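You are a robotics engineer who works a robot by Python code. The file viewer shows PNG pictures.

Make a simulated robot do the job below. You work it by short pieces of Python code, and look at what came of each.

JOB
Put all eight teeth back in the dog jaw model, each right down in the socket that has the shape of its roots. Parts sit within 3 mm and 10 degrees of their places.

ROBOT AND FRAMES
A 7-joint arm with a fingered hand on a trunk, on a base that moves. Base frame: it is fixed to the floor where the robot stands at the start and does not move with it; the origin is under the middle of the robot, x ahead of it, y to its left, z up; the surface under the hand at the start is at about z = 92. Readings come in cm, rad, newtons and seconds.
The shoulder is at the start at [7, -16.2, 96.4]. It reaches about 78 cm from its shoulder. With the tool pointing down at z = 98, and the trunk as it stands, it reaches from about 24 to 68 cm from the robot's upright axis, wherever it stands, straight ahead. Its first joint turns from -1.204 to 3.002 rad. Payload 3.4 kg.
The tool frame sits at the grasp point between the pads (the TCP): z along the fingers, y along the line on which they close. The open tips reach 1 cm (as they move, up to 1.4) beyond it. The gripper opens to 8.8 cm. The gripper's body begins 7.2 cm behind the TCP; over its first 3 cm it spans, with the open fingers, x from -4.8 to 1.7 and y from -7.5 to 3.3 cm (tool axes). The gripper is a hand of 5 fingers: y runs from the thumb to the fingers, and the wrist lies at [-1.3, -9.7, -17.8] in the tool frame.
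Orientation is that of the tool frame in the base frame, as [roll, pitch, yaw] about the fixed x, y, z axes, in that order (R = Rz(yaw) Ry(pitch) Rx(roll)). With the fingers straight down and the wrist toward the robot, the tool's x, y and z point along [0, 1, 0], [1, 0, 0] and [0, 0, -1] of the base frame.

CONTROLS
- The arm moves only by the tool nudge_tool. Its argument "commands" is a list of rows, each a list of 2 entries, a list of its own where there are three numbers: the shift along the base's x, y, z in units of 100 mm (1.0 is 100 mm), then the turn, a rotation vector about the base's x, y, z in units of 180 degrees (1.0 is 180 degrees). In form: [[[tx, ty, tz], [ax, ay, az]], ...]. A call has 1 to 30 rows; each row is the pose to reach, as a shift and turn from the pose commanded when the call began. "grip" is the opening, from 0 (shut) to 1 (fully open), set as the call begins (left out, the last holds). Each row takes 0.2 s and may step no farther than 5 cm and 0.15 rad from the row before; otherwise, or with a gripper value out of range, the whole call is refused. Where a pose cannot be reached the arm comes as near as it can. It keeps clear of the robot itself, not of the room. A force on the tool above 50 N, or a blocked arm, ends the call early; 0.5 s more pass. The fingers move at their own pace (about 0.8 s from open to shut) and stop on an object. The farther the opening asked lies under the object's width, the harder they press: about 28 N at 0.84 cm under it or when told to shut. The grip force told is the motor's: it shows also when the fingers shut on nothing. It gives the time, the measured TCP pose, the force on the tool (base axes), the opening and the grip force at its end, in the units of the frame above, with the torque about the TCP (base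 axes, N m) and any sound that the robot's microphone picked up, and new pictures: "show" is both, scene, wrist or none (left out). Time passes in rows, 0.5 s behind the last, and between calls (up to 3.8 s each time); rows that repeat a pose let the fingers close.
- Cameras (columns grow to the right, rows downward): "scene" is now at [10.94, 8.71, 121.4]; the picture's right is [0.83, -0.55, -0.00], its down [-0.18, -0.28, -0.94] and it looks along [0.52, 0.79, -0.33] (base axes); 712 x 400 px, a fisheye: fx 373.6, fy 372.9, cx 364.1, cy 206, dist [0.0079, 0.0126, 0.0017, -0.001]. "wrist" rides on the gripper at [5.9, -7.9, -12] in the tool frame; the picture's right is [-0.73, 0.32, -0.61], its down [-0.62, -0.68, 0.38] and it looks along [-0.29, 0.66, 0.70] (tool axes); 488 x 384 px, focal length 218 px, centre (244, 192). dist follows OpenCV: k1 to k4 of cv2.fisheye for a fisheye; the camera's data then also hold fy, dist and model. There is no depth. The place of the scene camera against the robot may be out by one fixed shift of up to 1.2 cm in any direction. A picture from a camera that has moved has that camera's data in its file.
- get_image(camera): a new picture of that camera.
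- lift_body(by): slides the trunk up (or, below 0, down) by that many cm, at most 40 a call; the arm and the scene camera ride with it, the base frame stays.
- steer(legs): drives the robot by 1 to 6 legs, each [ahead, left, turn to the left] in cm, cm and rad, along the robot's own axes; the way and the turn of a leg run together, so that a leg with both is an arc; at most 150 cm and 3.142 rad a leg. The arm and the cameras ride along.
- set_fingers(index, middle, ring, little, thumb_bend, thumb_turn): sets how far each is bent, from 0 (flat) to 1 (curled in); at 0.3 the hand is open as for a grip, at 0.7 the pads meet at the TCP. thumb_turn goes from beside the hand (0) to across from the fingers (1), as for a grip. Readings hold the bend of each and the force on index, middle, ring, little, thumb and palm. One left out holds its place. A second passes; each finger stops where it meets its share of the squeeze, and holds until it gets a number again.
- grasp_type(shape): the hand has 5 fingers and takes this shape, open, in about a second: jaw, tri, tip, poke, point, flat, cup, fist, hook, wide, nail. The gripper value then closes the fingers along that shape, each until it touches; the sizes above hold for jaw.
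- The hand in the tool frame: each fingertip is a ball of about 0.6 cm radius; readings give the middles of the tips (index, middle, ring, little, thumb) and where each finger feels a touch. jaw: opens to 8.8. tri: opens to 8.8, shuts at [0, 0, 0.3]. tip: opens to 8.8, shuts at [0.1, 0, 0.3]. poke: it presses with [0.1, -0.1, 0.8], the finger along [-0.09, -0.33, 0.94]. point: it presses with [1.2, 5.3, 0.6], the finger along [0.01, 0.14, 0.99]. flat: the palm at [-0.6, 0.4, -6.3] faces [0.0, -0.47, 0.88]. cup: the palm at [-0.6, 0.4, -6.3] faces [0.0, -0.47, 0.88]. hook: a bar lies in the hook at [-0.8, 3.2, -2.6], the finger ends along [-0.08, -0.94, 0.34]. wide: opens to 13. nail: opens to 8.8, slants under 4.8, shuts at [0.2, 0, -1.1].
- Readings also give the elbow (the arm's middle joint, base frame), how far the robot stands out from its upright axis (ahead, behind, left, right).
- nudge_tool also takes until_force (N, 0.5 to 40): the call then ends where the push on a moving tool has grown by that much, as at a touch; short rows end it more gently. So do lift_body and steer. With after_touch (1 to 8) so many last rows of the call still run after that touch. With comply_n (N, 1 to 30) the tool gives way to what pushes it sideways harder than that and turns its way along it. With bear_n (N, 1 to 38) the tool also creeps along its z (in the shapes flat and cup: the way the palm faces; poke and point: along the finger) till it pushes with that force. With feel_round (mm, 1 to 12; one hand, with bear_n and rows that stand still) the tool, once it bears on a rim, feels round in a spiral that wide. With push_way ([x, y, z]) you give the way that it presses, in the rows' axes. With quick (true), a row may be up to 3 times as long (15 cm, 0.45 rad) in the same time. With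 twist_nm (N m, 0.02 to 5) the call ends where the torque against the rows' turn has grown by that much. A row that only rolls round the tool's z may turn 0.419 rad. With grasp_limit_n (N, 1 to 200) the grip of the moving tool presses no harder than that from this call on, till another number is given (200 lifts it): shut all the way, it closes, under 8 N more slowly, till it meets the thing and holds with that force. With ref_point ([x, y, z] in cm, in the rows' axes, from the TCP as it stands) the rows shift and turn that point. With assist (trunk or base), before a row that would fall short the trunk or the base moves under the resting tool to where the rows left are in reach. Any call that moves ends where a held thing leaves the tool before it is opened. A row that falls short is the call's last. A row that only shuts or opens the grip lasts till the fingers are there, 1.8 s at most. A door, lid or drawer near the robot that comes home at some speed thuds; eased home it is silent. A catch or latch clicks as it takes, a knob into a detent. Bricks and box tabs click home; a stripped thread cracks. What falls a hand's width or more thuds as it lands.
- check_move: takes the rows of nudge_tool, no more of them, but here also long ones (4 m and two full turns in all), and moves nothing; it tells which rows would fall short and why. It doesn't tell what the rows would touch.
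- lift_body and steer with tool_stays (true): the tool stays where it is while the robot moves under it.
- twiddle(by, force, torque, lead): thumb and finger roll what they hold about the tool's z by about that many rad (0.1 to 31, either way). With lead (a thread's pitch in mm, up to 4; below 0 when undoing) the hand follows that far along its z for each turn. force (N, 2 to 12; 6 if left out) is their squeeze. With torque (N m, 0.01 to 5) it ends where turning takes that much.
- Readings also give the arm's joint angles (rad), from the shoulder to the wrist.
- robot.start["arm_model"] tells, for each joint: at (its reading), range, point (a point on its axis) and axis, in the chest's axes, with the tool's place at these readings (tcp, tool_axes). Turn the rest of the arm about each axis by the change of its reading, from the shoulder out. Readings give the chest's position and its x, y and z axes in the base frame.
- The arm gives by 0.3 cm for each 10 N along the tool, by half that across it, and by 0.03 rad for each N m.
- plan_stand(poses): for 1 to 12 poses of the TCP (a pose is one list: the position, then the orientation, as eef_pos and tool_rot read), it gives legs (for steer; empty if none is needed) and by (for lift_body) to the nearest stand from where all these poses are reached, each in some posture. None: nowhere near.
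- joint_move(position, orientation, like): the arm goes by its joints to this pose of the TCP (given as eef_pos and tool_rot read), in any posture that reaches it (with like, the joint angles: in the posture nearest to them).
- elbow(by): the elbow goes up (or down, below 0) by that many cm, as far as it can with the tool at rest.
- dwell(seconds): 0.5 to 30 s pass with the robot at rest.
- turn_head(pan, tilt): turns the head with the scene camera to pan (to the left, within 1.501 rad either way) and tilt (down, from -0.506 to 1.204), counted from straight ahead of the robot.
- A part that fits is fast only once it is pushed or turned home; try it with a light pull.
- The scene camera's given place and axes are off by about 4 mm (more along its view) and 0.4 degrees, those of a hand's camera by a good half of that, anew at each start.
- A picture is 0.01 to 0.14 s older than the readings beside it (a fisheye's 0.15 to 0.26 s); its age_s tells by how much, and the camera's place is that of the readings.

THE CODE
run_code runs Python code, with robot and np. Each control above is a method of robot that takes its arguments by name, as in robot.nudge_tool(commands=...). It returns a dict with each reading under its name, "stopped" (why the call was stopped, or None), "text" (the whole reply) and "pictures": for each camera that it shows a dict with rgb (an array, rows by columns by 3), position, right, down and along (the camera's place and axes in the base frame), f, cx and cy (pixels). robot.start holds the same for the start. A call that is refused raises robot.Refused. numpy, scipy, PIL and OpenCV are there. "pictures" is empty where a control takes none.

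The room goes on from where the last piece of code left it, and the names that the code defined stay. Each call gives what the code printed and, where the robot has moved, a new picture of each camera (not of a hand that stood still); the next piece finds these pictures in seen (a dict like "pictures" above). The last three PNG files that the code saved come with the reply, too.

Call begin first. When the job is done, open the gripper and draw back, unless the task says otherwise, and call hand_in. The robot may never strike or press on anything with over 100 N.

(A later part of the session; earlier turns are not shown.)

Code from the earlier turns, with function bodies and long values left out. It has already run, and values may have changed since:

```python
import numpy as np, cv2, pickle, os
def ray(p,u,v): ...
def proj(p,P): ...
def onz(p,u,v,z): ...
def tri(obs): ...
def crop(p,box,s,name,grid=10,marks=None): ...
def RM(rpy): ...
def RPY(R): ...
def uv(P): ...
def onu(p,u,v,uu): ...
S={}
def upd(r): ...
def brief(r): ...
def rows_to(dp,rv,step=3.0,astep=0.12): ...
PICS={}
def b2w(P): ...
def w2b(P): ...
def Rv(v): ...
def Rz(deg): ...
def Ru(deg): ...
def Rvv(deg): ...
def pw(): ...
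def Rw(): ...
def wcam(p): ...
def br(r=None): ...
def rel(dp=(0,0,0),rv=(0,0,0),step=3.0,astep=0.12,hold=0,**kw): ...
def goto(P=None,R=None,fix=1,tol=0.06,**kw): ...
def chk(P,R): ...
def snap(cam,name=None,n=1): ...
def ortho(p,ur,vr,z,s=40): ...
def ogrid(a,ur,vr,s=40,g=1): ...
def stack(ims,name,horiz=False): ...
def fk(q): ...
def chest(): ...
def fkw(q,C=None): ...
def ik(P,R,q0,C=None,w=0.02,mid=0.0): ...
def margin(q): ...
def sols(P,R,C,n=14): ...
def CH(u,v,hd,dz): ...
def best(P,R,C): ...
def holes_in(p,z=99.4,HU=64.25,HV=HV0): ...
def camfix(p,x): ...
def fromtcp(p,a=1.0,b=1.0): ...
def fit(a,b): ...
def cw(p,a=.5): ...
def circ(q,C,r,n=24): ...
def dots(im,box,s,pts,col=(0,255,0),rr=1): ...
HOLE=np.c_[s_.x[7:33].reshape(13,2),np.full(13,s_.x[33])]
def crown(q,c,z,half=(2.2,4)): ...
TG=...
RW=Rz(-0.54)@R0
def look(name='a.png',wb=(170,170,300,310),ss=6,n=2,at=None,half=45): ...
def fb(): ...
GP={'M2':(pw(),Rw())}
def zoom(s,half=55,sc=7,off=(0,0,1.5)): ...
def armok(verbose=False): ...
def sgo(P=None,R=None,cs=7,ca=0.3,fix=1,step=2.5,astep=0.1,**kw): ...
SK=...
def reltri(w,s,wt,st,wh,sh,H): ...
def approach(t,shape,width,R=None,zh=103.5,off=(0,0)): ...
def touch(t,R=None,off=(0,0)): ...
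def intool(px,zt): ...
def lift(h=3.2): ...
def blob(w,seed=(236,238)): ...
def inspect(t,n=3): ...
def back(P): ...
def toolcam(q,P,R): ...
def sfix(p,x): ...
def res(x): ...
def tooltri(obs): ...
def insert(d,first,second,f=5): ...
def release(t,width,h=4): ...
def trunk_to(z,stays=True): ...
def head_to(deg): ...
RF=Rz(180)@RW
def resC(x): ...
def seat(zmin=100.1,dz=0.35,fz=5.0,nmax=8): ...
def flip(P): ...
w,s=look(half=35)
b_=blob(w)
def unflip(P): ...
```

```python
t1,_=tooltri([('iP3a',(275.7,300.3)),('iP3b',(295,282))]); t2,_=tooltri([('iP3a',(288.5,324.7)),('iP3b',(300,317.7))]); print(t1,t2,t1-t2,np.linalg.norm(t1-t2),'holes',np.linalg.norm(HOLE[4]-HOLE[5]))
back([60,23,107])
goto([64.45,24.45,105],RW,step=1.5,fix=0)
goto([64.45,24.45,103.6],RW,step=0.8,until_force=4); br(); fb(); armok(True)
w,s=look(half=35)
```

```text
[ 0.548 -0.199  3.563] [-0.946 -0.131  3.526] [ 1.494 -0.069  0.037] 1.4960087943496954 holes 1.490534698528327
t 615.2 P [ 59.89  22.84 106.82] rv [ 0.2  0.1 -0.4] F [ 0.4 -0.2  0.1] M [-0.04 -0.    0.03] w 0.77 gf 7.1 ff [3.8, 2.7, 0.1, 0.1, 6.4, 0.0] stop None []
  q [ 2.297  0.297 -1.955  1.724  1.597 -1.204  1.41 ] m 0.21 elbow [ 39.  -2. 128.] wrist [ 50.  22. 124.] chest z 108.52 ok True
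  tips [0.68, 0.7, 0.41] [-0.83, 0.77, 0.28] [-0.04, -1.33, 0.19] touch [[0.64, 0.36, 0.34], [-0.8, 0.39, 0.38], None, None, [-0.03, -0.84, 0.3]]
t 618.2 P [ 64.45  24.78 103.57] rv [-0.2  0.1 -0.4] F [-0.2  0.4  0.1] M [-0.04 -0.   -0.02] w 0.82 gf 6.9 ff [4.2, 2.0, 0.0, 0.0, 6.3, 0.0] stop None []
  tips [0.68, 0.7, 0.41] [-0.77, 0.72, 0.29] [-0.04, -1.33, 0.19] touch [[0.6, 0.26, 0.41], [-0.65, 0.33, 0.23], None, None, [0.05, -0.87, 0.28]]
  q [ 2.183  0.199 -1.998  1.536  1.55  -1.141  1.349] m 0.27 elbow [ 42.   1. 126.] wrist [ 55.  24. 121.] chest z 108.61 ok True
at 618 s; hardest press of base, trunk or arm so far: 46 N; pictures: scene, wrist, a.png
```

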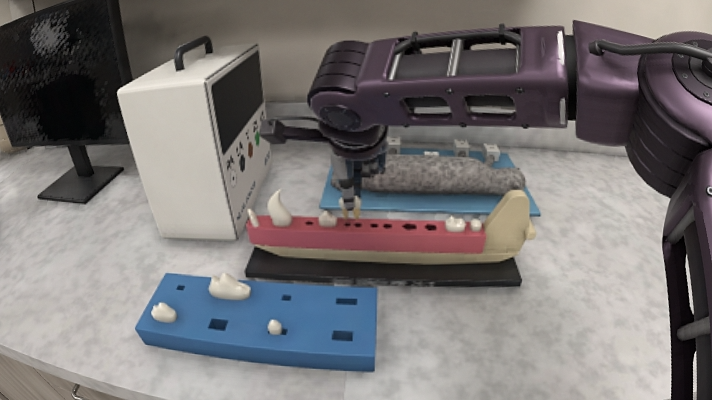

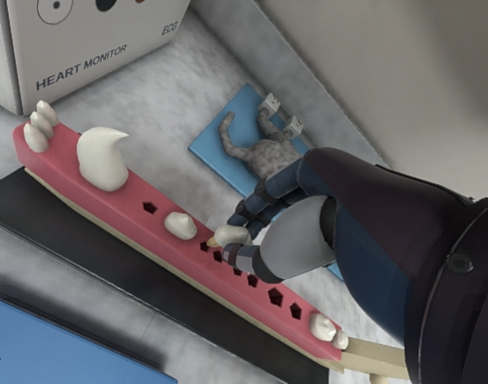

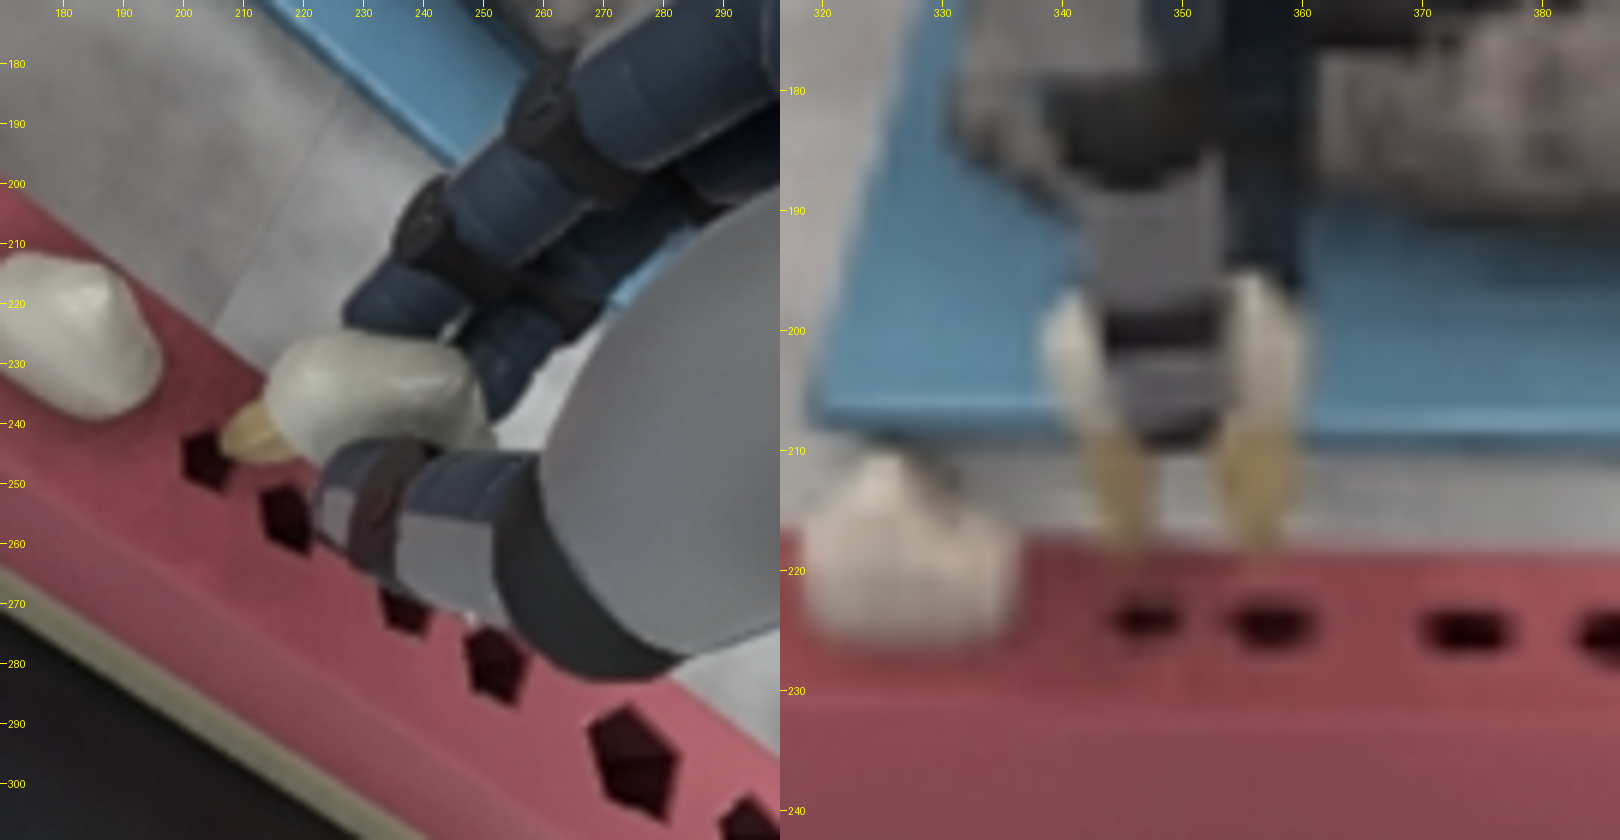

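```python
X=reltri(w,s,(207.8,242.8),(345.7,219),(203.9,246.2),(347,224),HOLE[4])
d=HOLE[4]-X; print('in tool',Rw().T@(X-pw()))
if np.abs(d[:2]).max()<0.4:
    r=rel([d[0],d[1],-0.25],step=0.3); br()
    r=rel([0,0,-1.9],step=0.18,until_force=3.5); br()
    if not r['stopped']: seat(zmin=100.2)
w,s=look(half=35)
```

```text
hole px resid [0.6 0. ] [3.5 4.7] tip-hole [0.01 0.15 0.86] [array([-0.1,  0. ]), array([ 0.1, -0. ])]
in tool [ 0.553 -0.018  3.576]
t 618.7 P [ 64.43  24.51 103.44] rv [-0.2  0.1 -0.4] F [0.6 0.4 0.3] M [0.   0.01 0.03] w 0.82 gf 7.2 ff [4.3, 2.0, 0.1, 0.0, 6.4, 0.0] stop None []
t 622.0 P [ 64.57  24.56 101.57] rv [-0.2  0.1 -0.4] F [0.5 0.5 0.4] M [0. 0. 0.] w 0.79 gf 7.4 ff [4.2, 2.8, 0.1, 0.0, 6.0, 0.0] stop None []
t 623.8 P [ 64.59  24.51 101.05] rv [-0.2  0.1 -0.4] F [1.5 0.7 0.6] M [ 0.01 -0.03 -0.02] w 0.79 gf 7.3 ff [4.5, 2.7, 0.1, 0.0, 5.5, 0.0] stop None []
t 625.2 P [ 64.68  24.44 100.86] rv [-0.2  0.1 -0.4] F [0.9 0.4 0.2] M [ 0.02 -0.04 -0.05] w 0.71 gf 6.9 ff [4.6, 2.2, 0.1, 0.0, 5.6, 0.0] stop None []
t 626.7 P [ 64.56  24.36 100.42] rv [-0.2  0.1 -0.4] F [ 2.  -0.3  0.8] M [ 0.02 -0.07 -0.01] w 0.71 gf 7.1 ff [5.6, 2.4, 0.0, 0.1, 5.1, 0.0] stop None []
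t 628.2 P [ 64.64  24.32 100.28] rv [-0.1  0.1 -0.4] F [ 0.9 -1.9  5.1] M [ 0.03 -0.02 -0.02] w 0.74 gf 6.8 ff [5.6, 2.5, 0.0, 0.1, 6.7, 0.1] stop None []
  tips [0.76, 0.69, 0.36] [-0.77, 0.72, 0.29] [0.11, -1.37, 0.16] touch [[0.65, 0.39, 0.37], [-0.68, 0.35, 0.37], None, None, [-0.01, -0.88, 0.3]]
at 628 s; hardest press of base, trunk or arm so far: 46 N; pictures: scene, wrist, a.png
```

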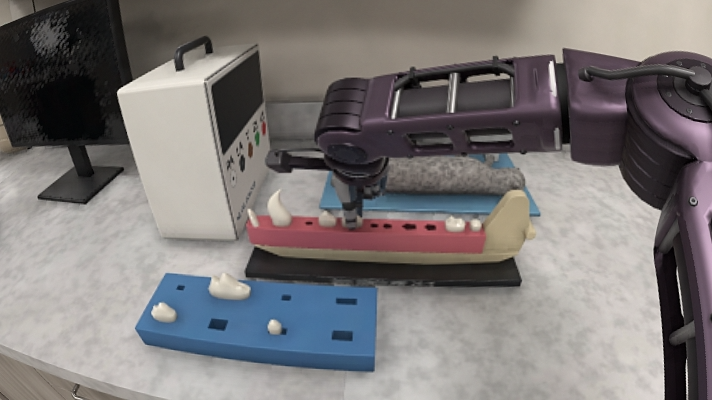

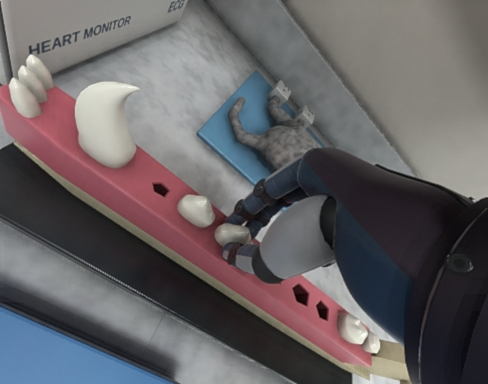

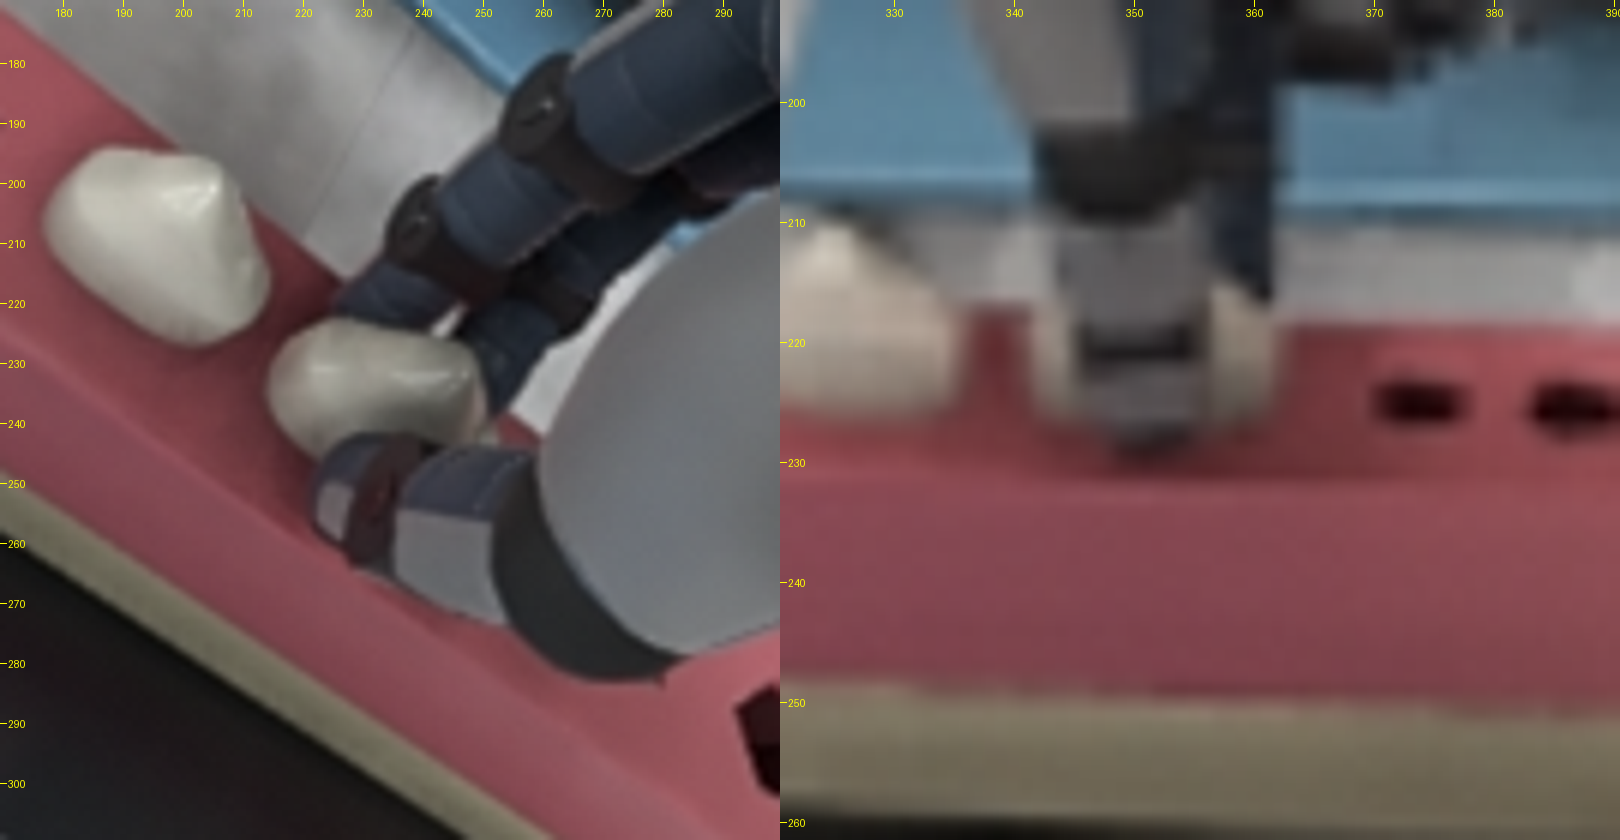

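```python
def release(t,width,h=4,name='a.png'):
    F=b2w(S['r']['force'])
    r=rel([0.02*F[0],0.02*F[1],0.15+0.03*max(F[2],0)],grip=width/8.75,hold=4); br()
    r=rel([0,0,h],step=0.8,until_force=4); br()
    return look(name,half=35,at=SK[t]+[0,0,1],wb=(140,180,280,310))
w,s=release('P3',3.0,name='b.png')
sgo([59,25,106],RW,fix=0)
TG['P1']=(48.38,32.2)
approach('P1','tip',2.6); armok(True)
touch('P1')
w,s=look(half=35); b_=blob(w); print(b_,intool(b_[0],0.45))
```

```text
t 629.6 P [ 64.69  24.44 100.49] rv [-0.2  0.2 -0.4] F [0.3 0.  0.5] M [-0.   -0.02 -0.04] w 3.06 gf 0.0 ff [0.0, 0.1, 0.0, 0.0, 0.1, 0.0] stop None []
t 631.8 P [ 64.74  24.44 104.39] rv [-0.2  0.1 -0.4] F [ 0.6 -1.1  0.6] M [-0.02 -0.05  0.  ] w 3.06 gf 0.1 ff [0.0, 0.1, 0.0, 0.0, 0.0, 0.1] stop None []
t 641.7 P [48.23 32.14 97.91] rv [-0.  -0.1 -0.4] F [0.9 0.8 0.1] M [-0.02  0.02  0.01] w 2.53 gf 0.0 ff [0.0, 0.0, 0.0, 0.0, 0.1, 0.1] stop None []
  q [ 2.321 -0.031 -1.951  2.018  1.496 -1.183  2.046] m 0.23 elbow [ 39.   8. 129.] wrist [ 39.  31. 116.] chest z 108.76 ok True
t 643.6 P [48.3  32.18 96.9 ] rv [ 0.4  0.4 -0.3] F [-0.   0.7  0.1] M [0.02 0.01 0.03] w 2.53 gf 0.1 ff [0.0, 0.0, 0.0, 0.0, 0.0, 0.0] stop None []
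t 645.7 P [48.33 32.26 96.67] rv [ 0.4  0.3 -0.3] F [0.9 1.2 1.5] M [ 0.02 -0.04 -0.01] w 2.52 gf 0.2 ff [1.0, 0.0, 0.0, 0.0, 0.0, 0.0] stop stopped in row 8: the force on the tool changed by as much as was asked; the commanded pose now lies on the row's line, as far along as the tool got []
  tips [0.03, 1.92, 0.27] [-0.72, -0.27, -3.93] [-0.08, -2.0, 0.28] touch [[0.2, 2.0, 1.06], None, None, None, None]
(array([236.5, 234.5]), (np.int64(224), np.int64(249), np.int64(225), np.int64(244))) [0.079 0.144 0.45 ]
at 646 s; hardest press of base, trunk or arm so far: 46 N; pictures: scene, wrist, b.png, a.png
```

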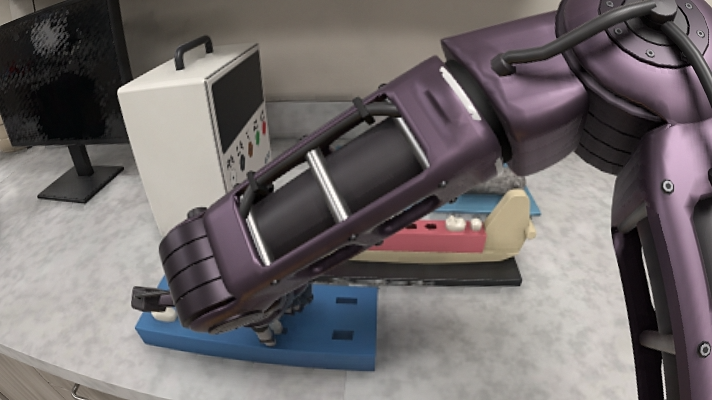

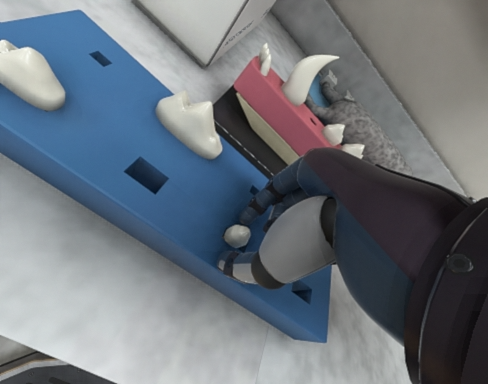

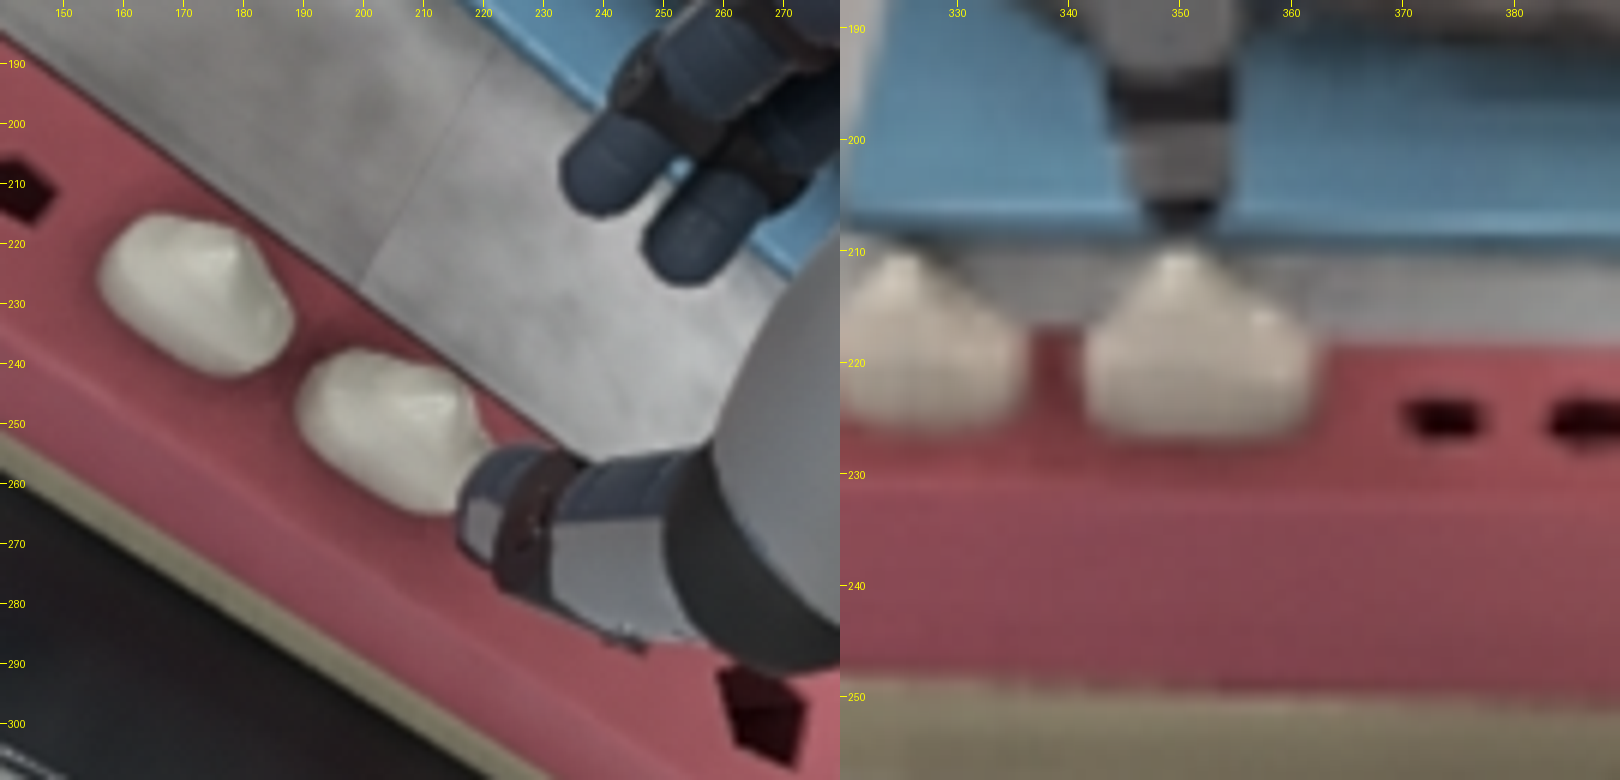

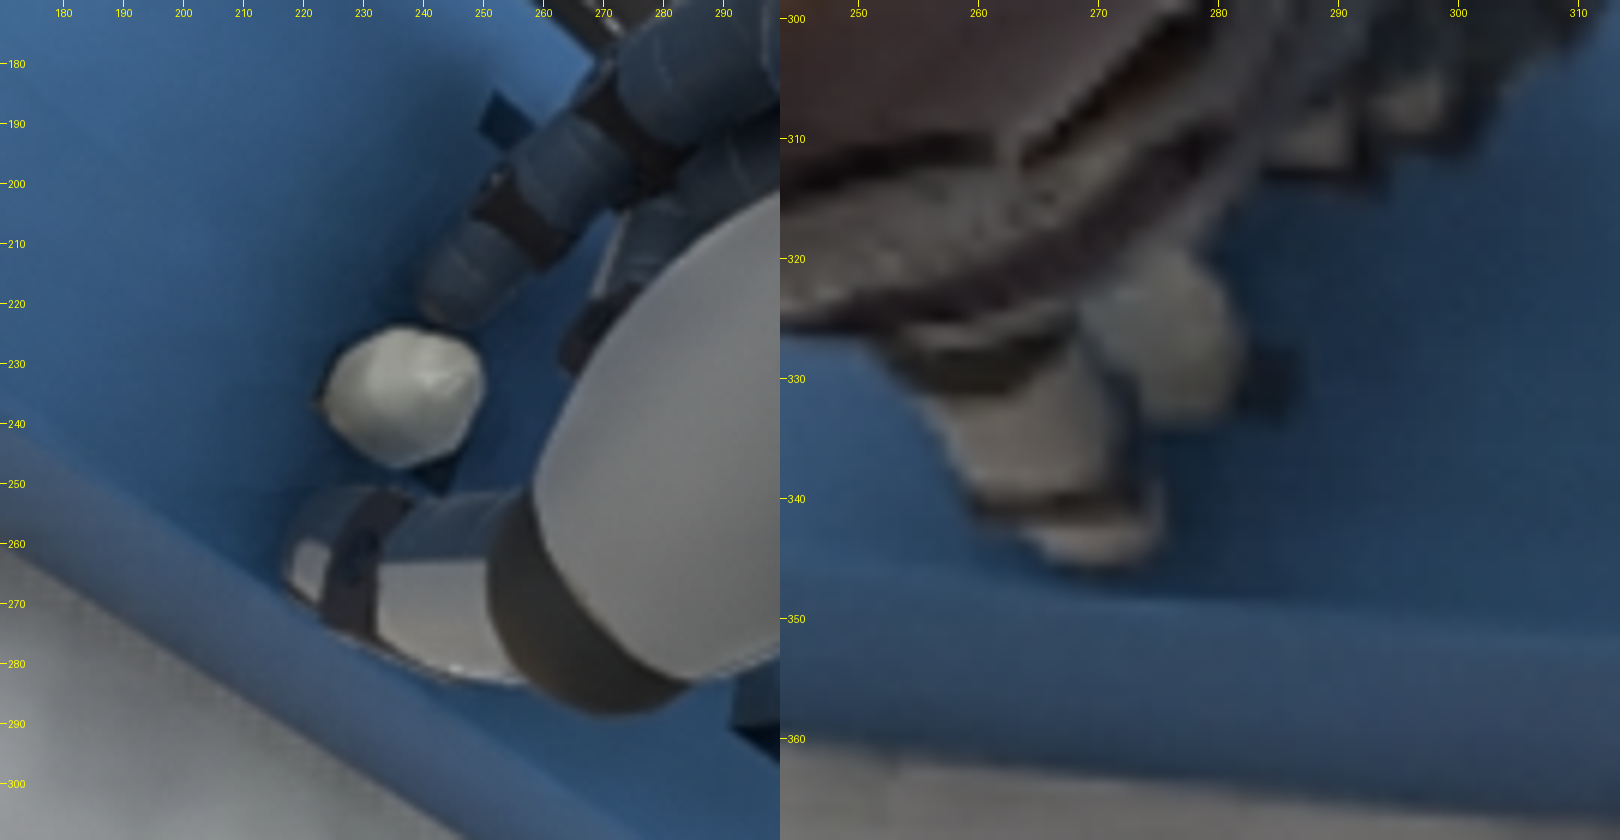

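```python
r=rel([0.04,0,0.0],grip=0.0,grasp_limit_n=6,hold=7); br(); fb()
PICS['gP1']=snap('wrist',None,2); GP['P1']=(pw(),Rw())
lift(3.8); PICS['hP1']=snap('wrist',None,2)
stack([crop(PICS['gP1'],(170,170,300,310),6,None),crop(PICS['hP1'],(170,170,300,310),6,None)],'b.png',True)
if S['r']['finger forces'][0]>2 and 0.3<S['r']['width']: inspect('P1')
```

```text
t 647.4 P [48.33 32.23 96.64] rv [ 0.4  0.4 -0.3] F [0.1 0.6 0.2] M [ 0.01 -0.   -0.01] w 1.03 gf 6.1 ff [5.8, 0.0, 0.1, 0.0, 5.7, 0.1] stop None []
  tips [0.13, 1.09, 0.24] [-0.68, -0.3, -4.51] [-0.03, -0.86, 0.15] touch [[0.0, 0.65, 0.23], None, None, None, [0.11, -0.41, 0.32]]
t 648.9 P [48.39 32.13 97.82] rv [ 0.5  0.2 -0.2] F [ 0.7 -0.7  0.9] M [ 0.04  0.   -0.01] w 0.72 gf 6.2 ff [5.8, 0.0, 0.0, 0.0, 5.7, 0.1] stop None []
  tips [0.14, 1.15, 0.35] [-0.62, -0.18, -4.91] [-0.03, -0.86, 0.15] touch [[0.05, 0.64, 0.41], None, None, None, [0.09, -0.47, 0.32]]
t 650.5 P [ 48.39  32.25 100.44] rv [ 0.5  0.2 -0.2] F [-0.3  0.6  0.2] M [0.   0.01 0.02] w 0.72 gf 6.1 ff [5.8, 0.0, 0.0, 0.0, 5.7, 0.0] stop None []
  tips [0.14, 1.15, 0.35] [-0.62, -0.18, -4.91] [-0.03, -0.86, 0.15] touch [[0.11, 0.67, 0.38], None, None, None, [0.01, -0.39, 0.38]]
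t 662.5 P [ 39.04  22.82 129.4 ] rv [78.8 37.2 40.2] F [1.1 0.3 0.2] M [ 0.02  0.03 -0.02] w 0.82 gf 6.2 ff [5.6, 0.1, 0.0, 0.0, 5.6, 0.0] stop None []
  q [ 1.682  0.75  -0.892  1.932  2.601 -0.845  1.042] m 0.26 elbow [ 39. -15. 113.] wrist [ 46.   4. 130.] chest z 108.55 ok True
  tips [0.17, 0.96, 0.25] [-0.62, -0.18, -4.91] [-0.03, -0.87, 0.33] touch [[0.06, 0.67, 0.23], None, None, None, [-0.05, -0.5, 0.39]]
at 663 s; hardest press of base, trunk or arm so far: 46 N; pictures: scene, wrist, b.png, a.png
```

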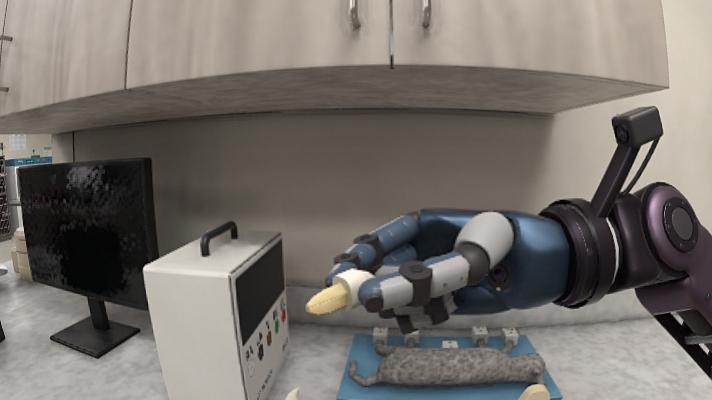

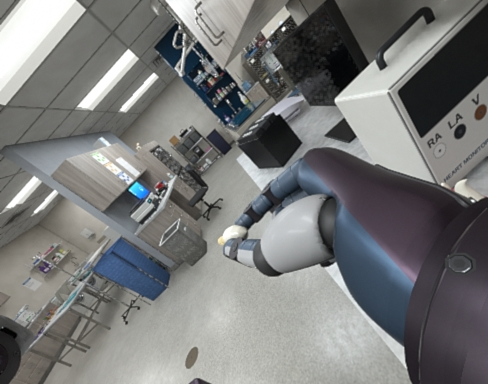

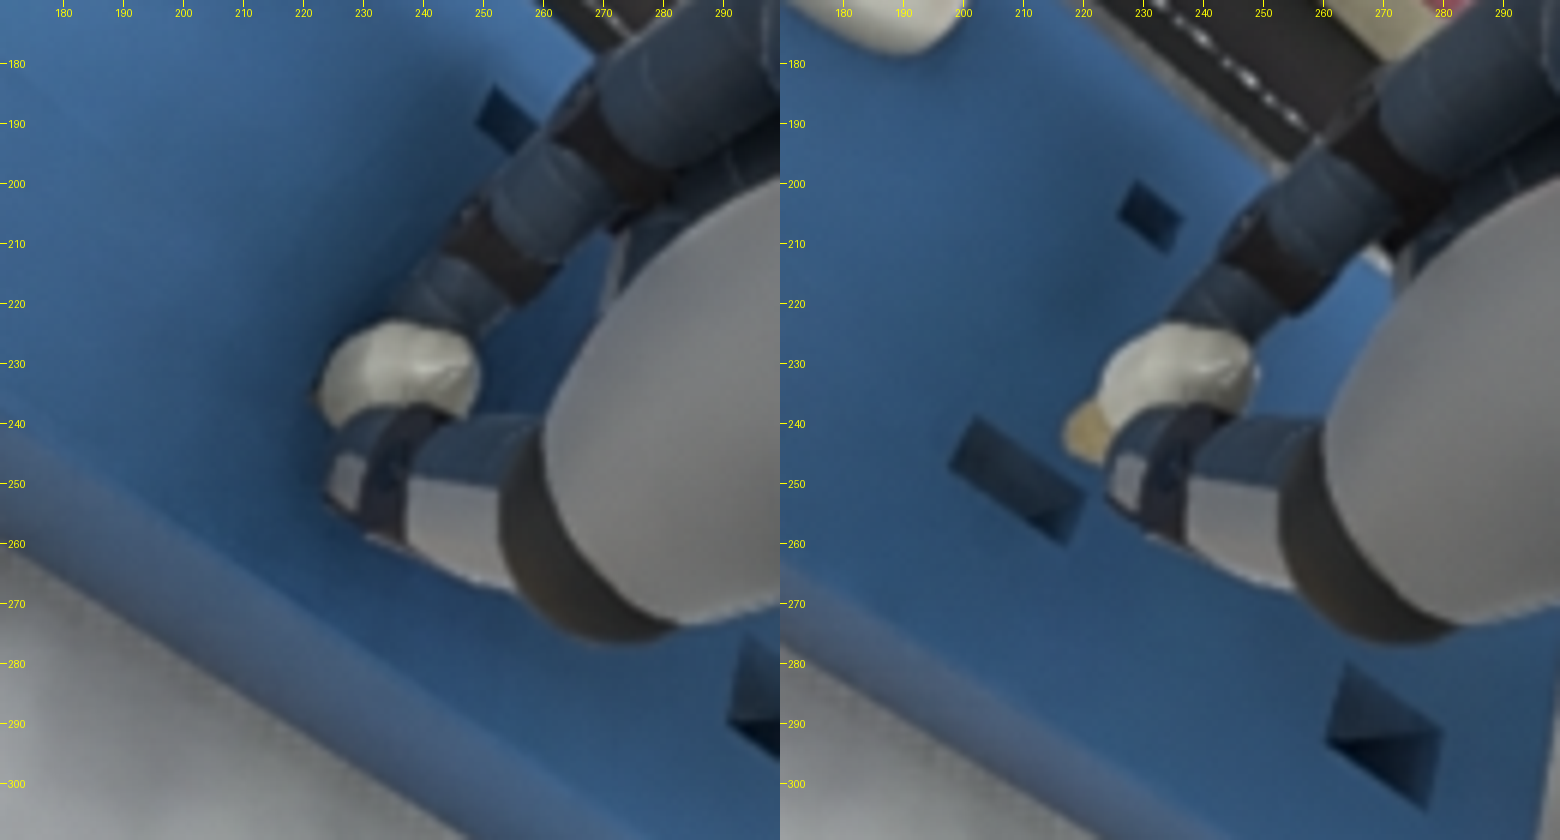

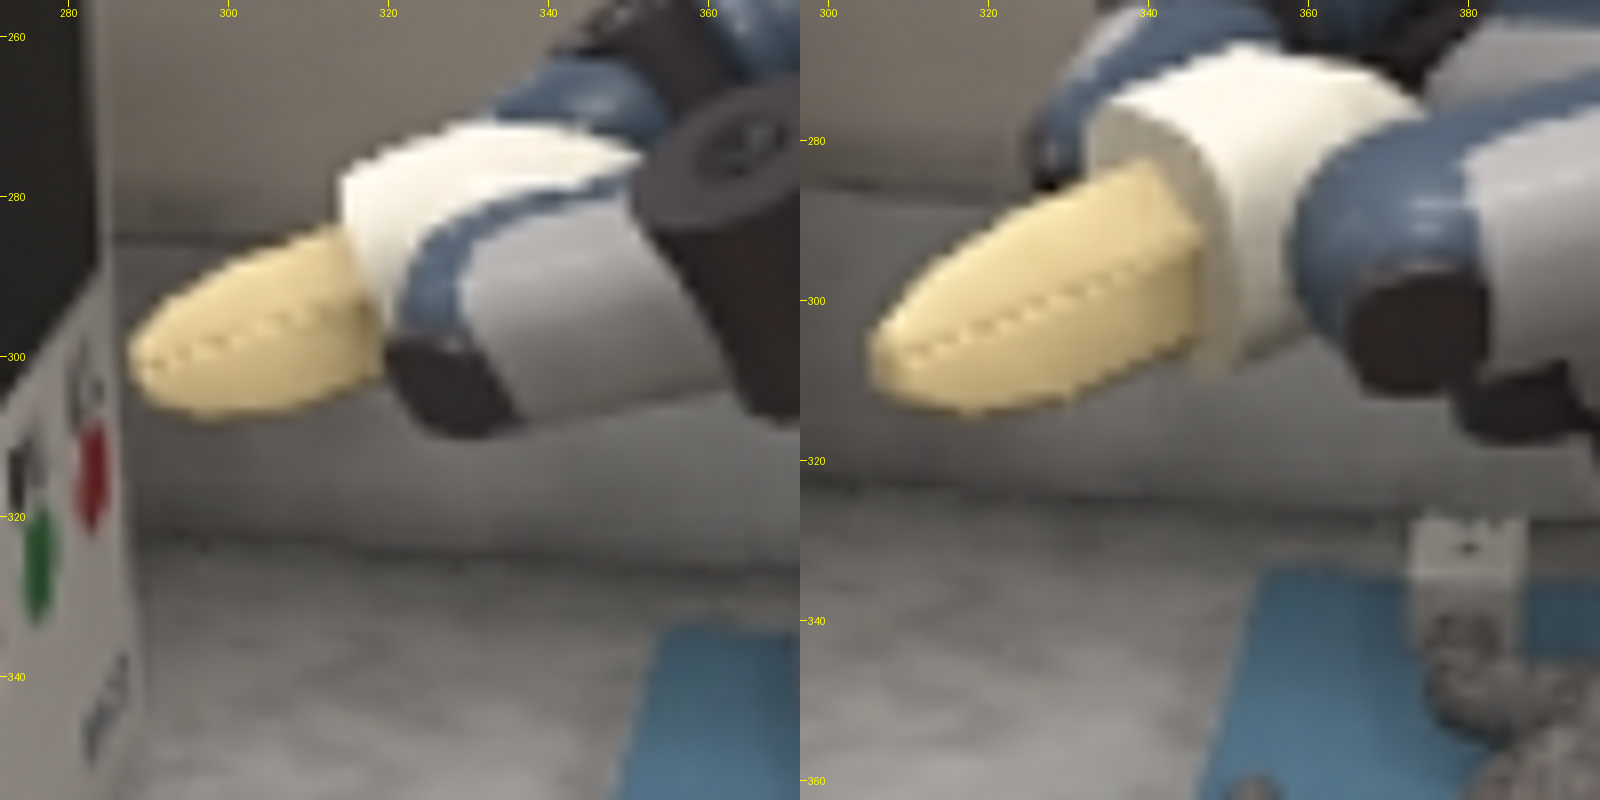

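```python
back([59,28,108])
goto([64.3,30.3,106.5],RW,step=1.5,fix=0)
goto([64.3,30.45,103.1],RW,step=0.8,until_force=3); br(); fb(); armok(True)
w,s=look(half=35)
```

```text
t 672.9 P [ 59.11  27.85 108.12] rv [-0.2 -0.1 -0.5] F [-0.2 -0.7  0.3] M [ 0.02 -0.   -0.01] w 0.94 gf 6.2 ff [5.4, 0.0, 0.0, 0.0, 5.5, 0.0] stop None []
  q [ 2.318  0.148 -1.92   1.613  1.66  -1.239  1.433] m 0.17 elbow [ 39.   3. 129.] wrist [ 49.  27. 126.] chest z 108.38 ok True
  tips [0.1, 1.03, 0.37] [-0.62, -0.18, -4.91] [0.03, -0.9, 0.27] touch [[0.01, 0.75, 0.33], None, None, None, [0.04, -0.48, 0.29]]
t 677.3 P [ 64.46  30.47 103.09] rv [-0.1  0.  -0.4] F [ 0.3 -0.2 -0.5] M [-0.02  0.   -0.03] w 0.72 gf 5.9 ff [5.1, 0.1, 0.0, 0.0, 5.0, 0.0] stop None []
  tips [0.1, 1.03, 0.37] [-0.62, -0.18, -4.91] [-0.02, -0.9, 0.28] touch [[0.11, 0.74, 0.3], None, None, None, [0.03, -0.5, 0.28]]
  q [ 2.162  0.026 -1.986  1.386  1.592 -1.157  1.368] m 0.26 elbow [ 42.   6. 125.] wrist [ 55.  29. 121.] chest z 108.5 ok True
at 677 s; hardest press of base, trunk or arm so far: 46 N; pictures: scene, wrist, a.png
```

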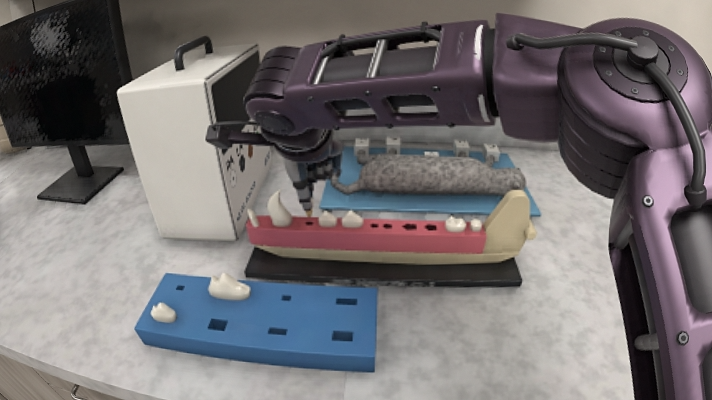

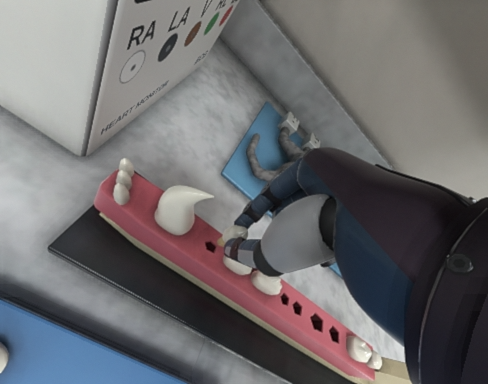

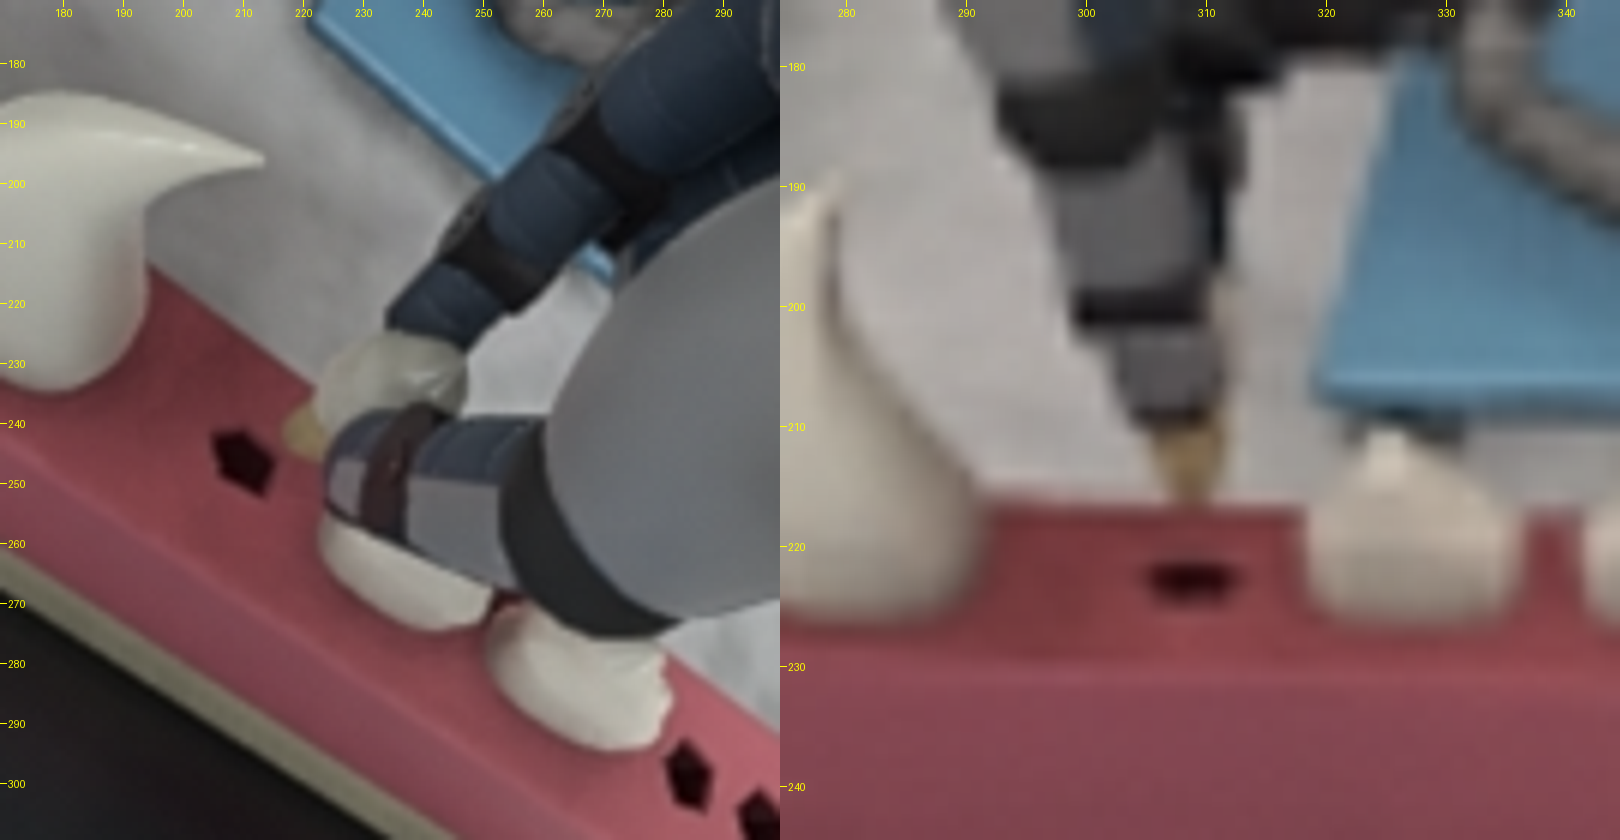

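```python
X=reltri(w,s,(218.3,242),(308.7,216.2),(210.2,246.2),(308.8,223),HOLE[1])
d=HOLE[1]-X; print('in tool',Rw().T@(X-pw()))
if np.abs(d[:2]).max()<0.4:
    r=rel([d[0],d[1],-0.25],step=0.3); br()
    r=rel([0,0,-1.5],step=0.18,until_force=3.5); br()
    if not r['stopped']: seat(zmin=100.2,dz=0.3,fz=3.5)
w,s=look(half=35)
```

```text
hole px resid [-0.2 -0.1] [3.8 4.5] tip-hole [ 0.17 -0.05  1.05] [array([-0. , -0.1]), array([0.1, 0. ])]
in tool [-0.033  0.172  2.907]
t 678.2 P [ 64.34  30.54 102.85] rv [-0.1 -0.  -0.4] F [-0.8 -0.3  0.8] M [0.04 0.01 0.01] w 0.72 gf 6.0 ff [5.0, 0.0, 0.1, 0.0, 4.9, 0.1] stop None []
t 680.3 P [ 64.42  30.57 101.33] rv [-0.1 -0.  -0.4] F [ 1.3 -0.6 -0.5] M [-0.    0.03 -0.02] w 0.75 gf 6.2 ff [5.7, 0.1, 0.1, 0.0, 5.6, 0.0] stop None []
t 681.7 P [ 64.38  30.55 100.92] rv [-0.1 -0.  -0.4] F [ 0.3  0.2 -0.2] M [ 0.   -0.03  0.  ] w 0.75 gf 5.8 ff [5.7, 0.1, 0.0, 0.0, 5.4, 0.1] stop None []
t 683.2 P [ 64.32  30.48 100.78] rv [-0.1 -0.1 -0.4] F [ 1.1 -0.4  0.7] M [ 0.02 -0.01  0.  ] w 0.75 gf 6.3 ff [6.0, 0.0, 0.0, 0.1, 5.2, 0.1] stop None []
t 684.6 P [ 64.3   30.5  100.55] rv [-0.2 -0.1 -0.4] F [-1.  -0.1  0.3] M [-0.    0.03  0.02] w 0.76 gf 6.1 ff [5.3, 0.0, 0.0, 0.1, 5.7, 0.0] stop None []
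t 686.0 P [ 64.27  30.47 100.3 ] rv [-0.1 -0.1 -1. ] F [ 0.3 -0.6  2.6] M [0.03 0.02 0.01] w 0.75 gf 6.3 ff [6.4, 0.1, 0.1, 0.0, 6.0, 0.1] stop None []
t 687.3 P [ 64.23  30.45 100.24] rv [-0.  -0.4 -1. ] F [ 0.8 -0.4  6.6] M [ 0.01 -0.06 -0.01] w 0.82 gf 5.8 ff [8.3, 0.1, 0.1, 0.0, 6.4, 0.0] stop None []
  tips [0.09, 1.03, 0.27] [-0.62, -0.18, -4.91] [0.13, -0.93, 0.18] touch [[0.16, 0.8, 0.41], None, None, None, [0.03, -0.46, 0.3]]
at 687 s; hardest press of base, trunk or arm so far: 46 N; pictures: scene, wrist, a.png
```

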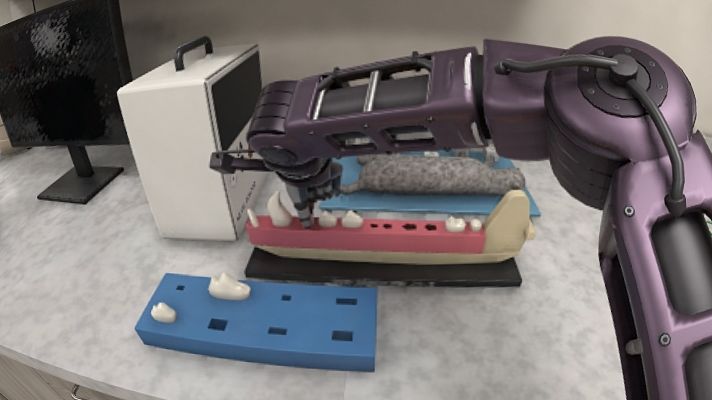

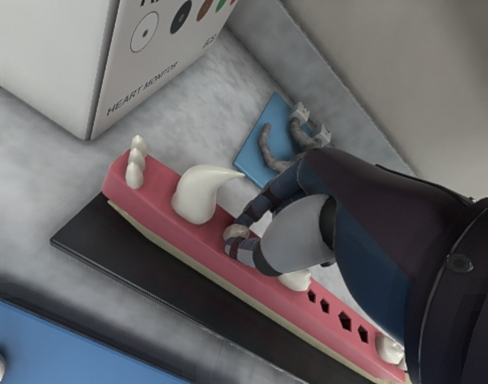

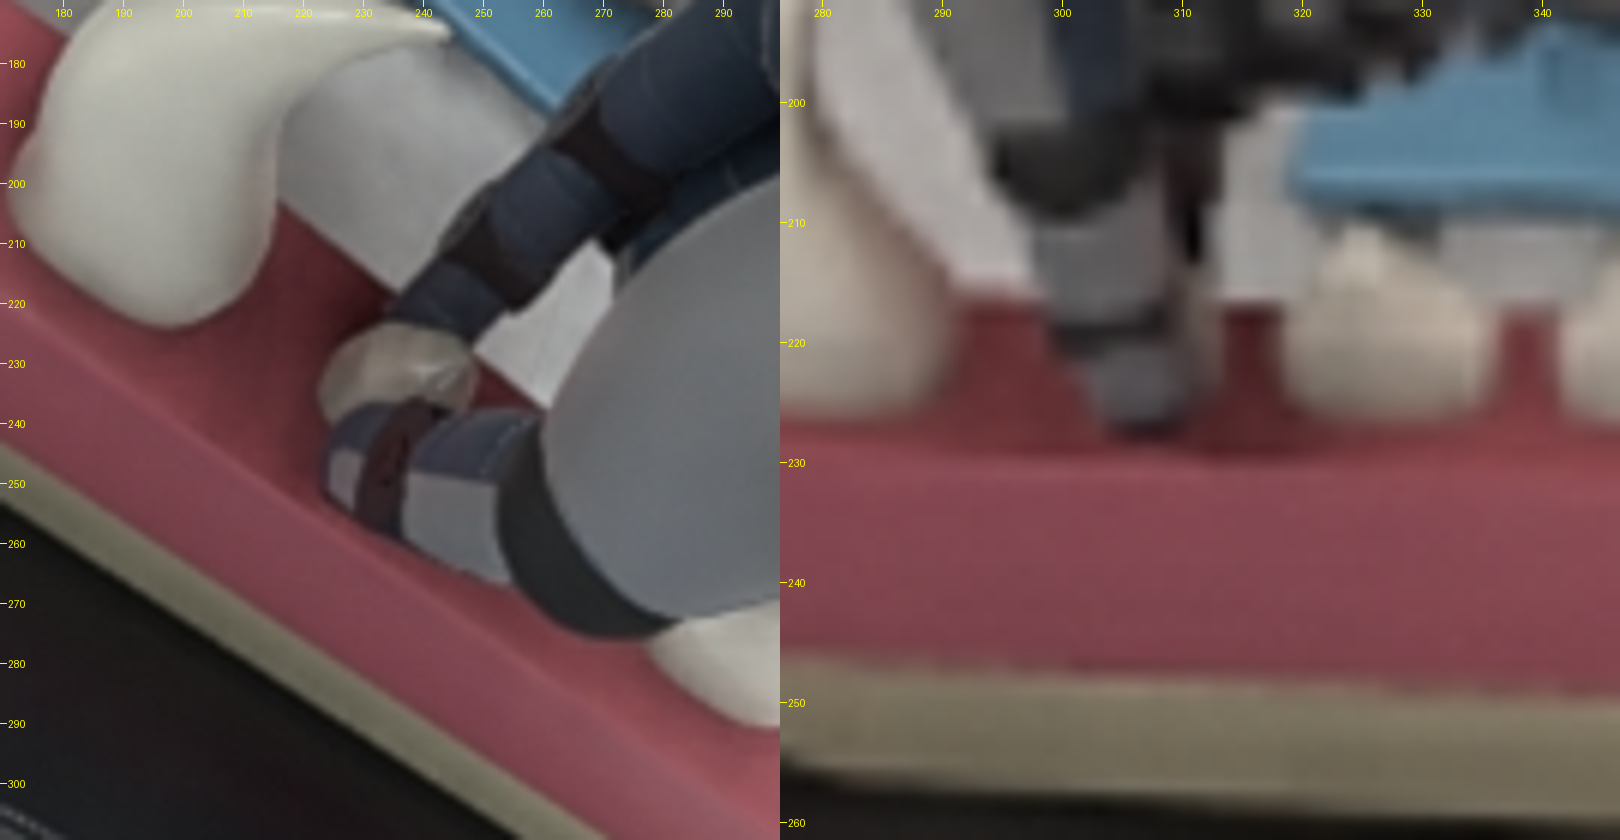

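```python
w,s=release('P1',2.6,h=5,name='b.png')
sgo([58,27,108],RW,fix=0)
TG['P4']=(48.45,47.05)
flip([48.4,39,104])
print(chk([*TG['P4'],103],RF).split('\n')[0],chk([*TG['P4'],96.5],RF).split('\n')[0])
```

```text
t 688.8 P [ 64.3   30.55 100.14] rv [-0.1  0.  -1.1] F [-0.8  0.1  0.2] M [-0.   -0.02  0.01] w 2.7 gf 0.0 ff [0.1, 0.0, 0.1, 0.0, 0.0, 0.0] stop None []
t 691.4 P [ 64.38  30.3  105.1 ] rv [-0.1 -0.1 -1.1] F [-0.3  0.4 -0.4] M [ 0.01 -0.03  0.01] w 2.65 gf 0.0 ff [0.0, 0.1, 0.0, 0.1, 0.1, 0.0] stop None []
  q [ 1.981  0.394 -1.518  1.648  2.028 -1.103 -0.105] m 0.31 elbow [ 43.  -5. 121.] wrist [ 52.  19. 126.] chest z 108.49 ok True
base [ 9.007 20.92 ] 39.70597520256605
t 711.8 P [ 52.97  28.91 108.25] rv [-0.1 -0.3 79.8] F [-0.5  0.9 -0.2] M [ 0.01 -0.    0.01] w 2.65 gf 0.1 ff [0.0, 0.0, 0.0, 0.0, 0.1, 0.0] stop None []
  q [ 1.656  1.452 -1.911  2.292  1.26  -0.737  0.232] m 0.22 elbow [ 49.  -6. 132.] wrist [ 52.  19. 126.] chest z 132.0 ok True
t 723.8 P [ 48.21  39.06 104.  ] rv [  0.3   0.1 179.4] F [-0.2 -0.2 -0.4] M [ 0.02 -0.02 -0.01] w 2.65 gf 0.1 ff [0.1, 0.1, 0.1, 0.0, 0.0, 0.0] stop None []
  q [ 1.545  0.696 -1.902  1.583  2.227 -1.279 -1.761] m 0.13 elbow [ 55.  16. 131.] wrist [ 58.  40. 122.] chest z 132.31 ok True
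  tips [0.11, 2.02, 0.26] [-0.72, -0.27, -3.96] [0.01, -1.93, 0.33] touch None
every row is in reach every row is in reach
at 724 s; hardest press of base, trunk or arm so far: 46 N; pictures: scene, wrist, b.png
```

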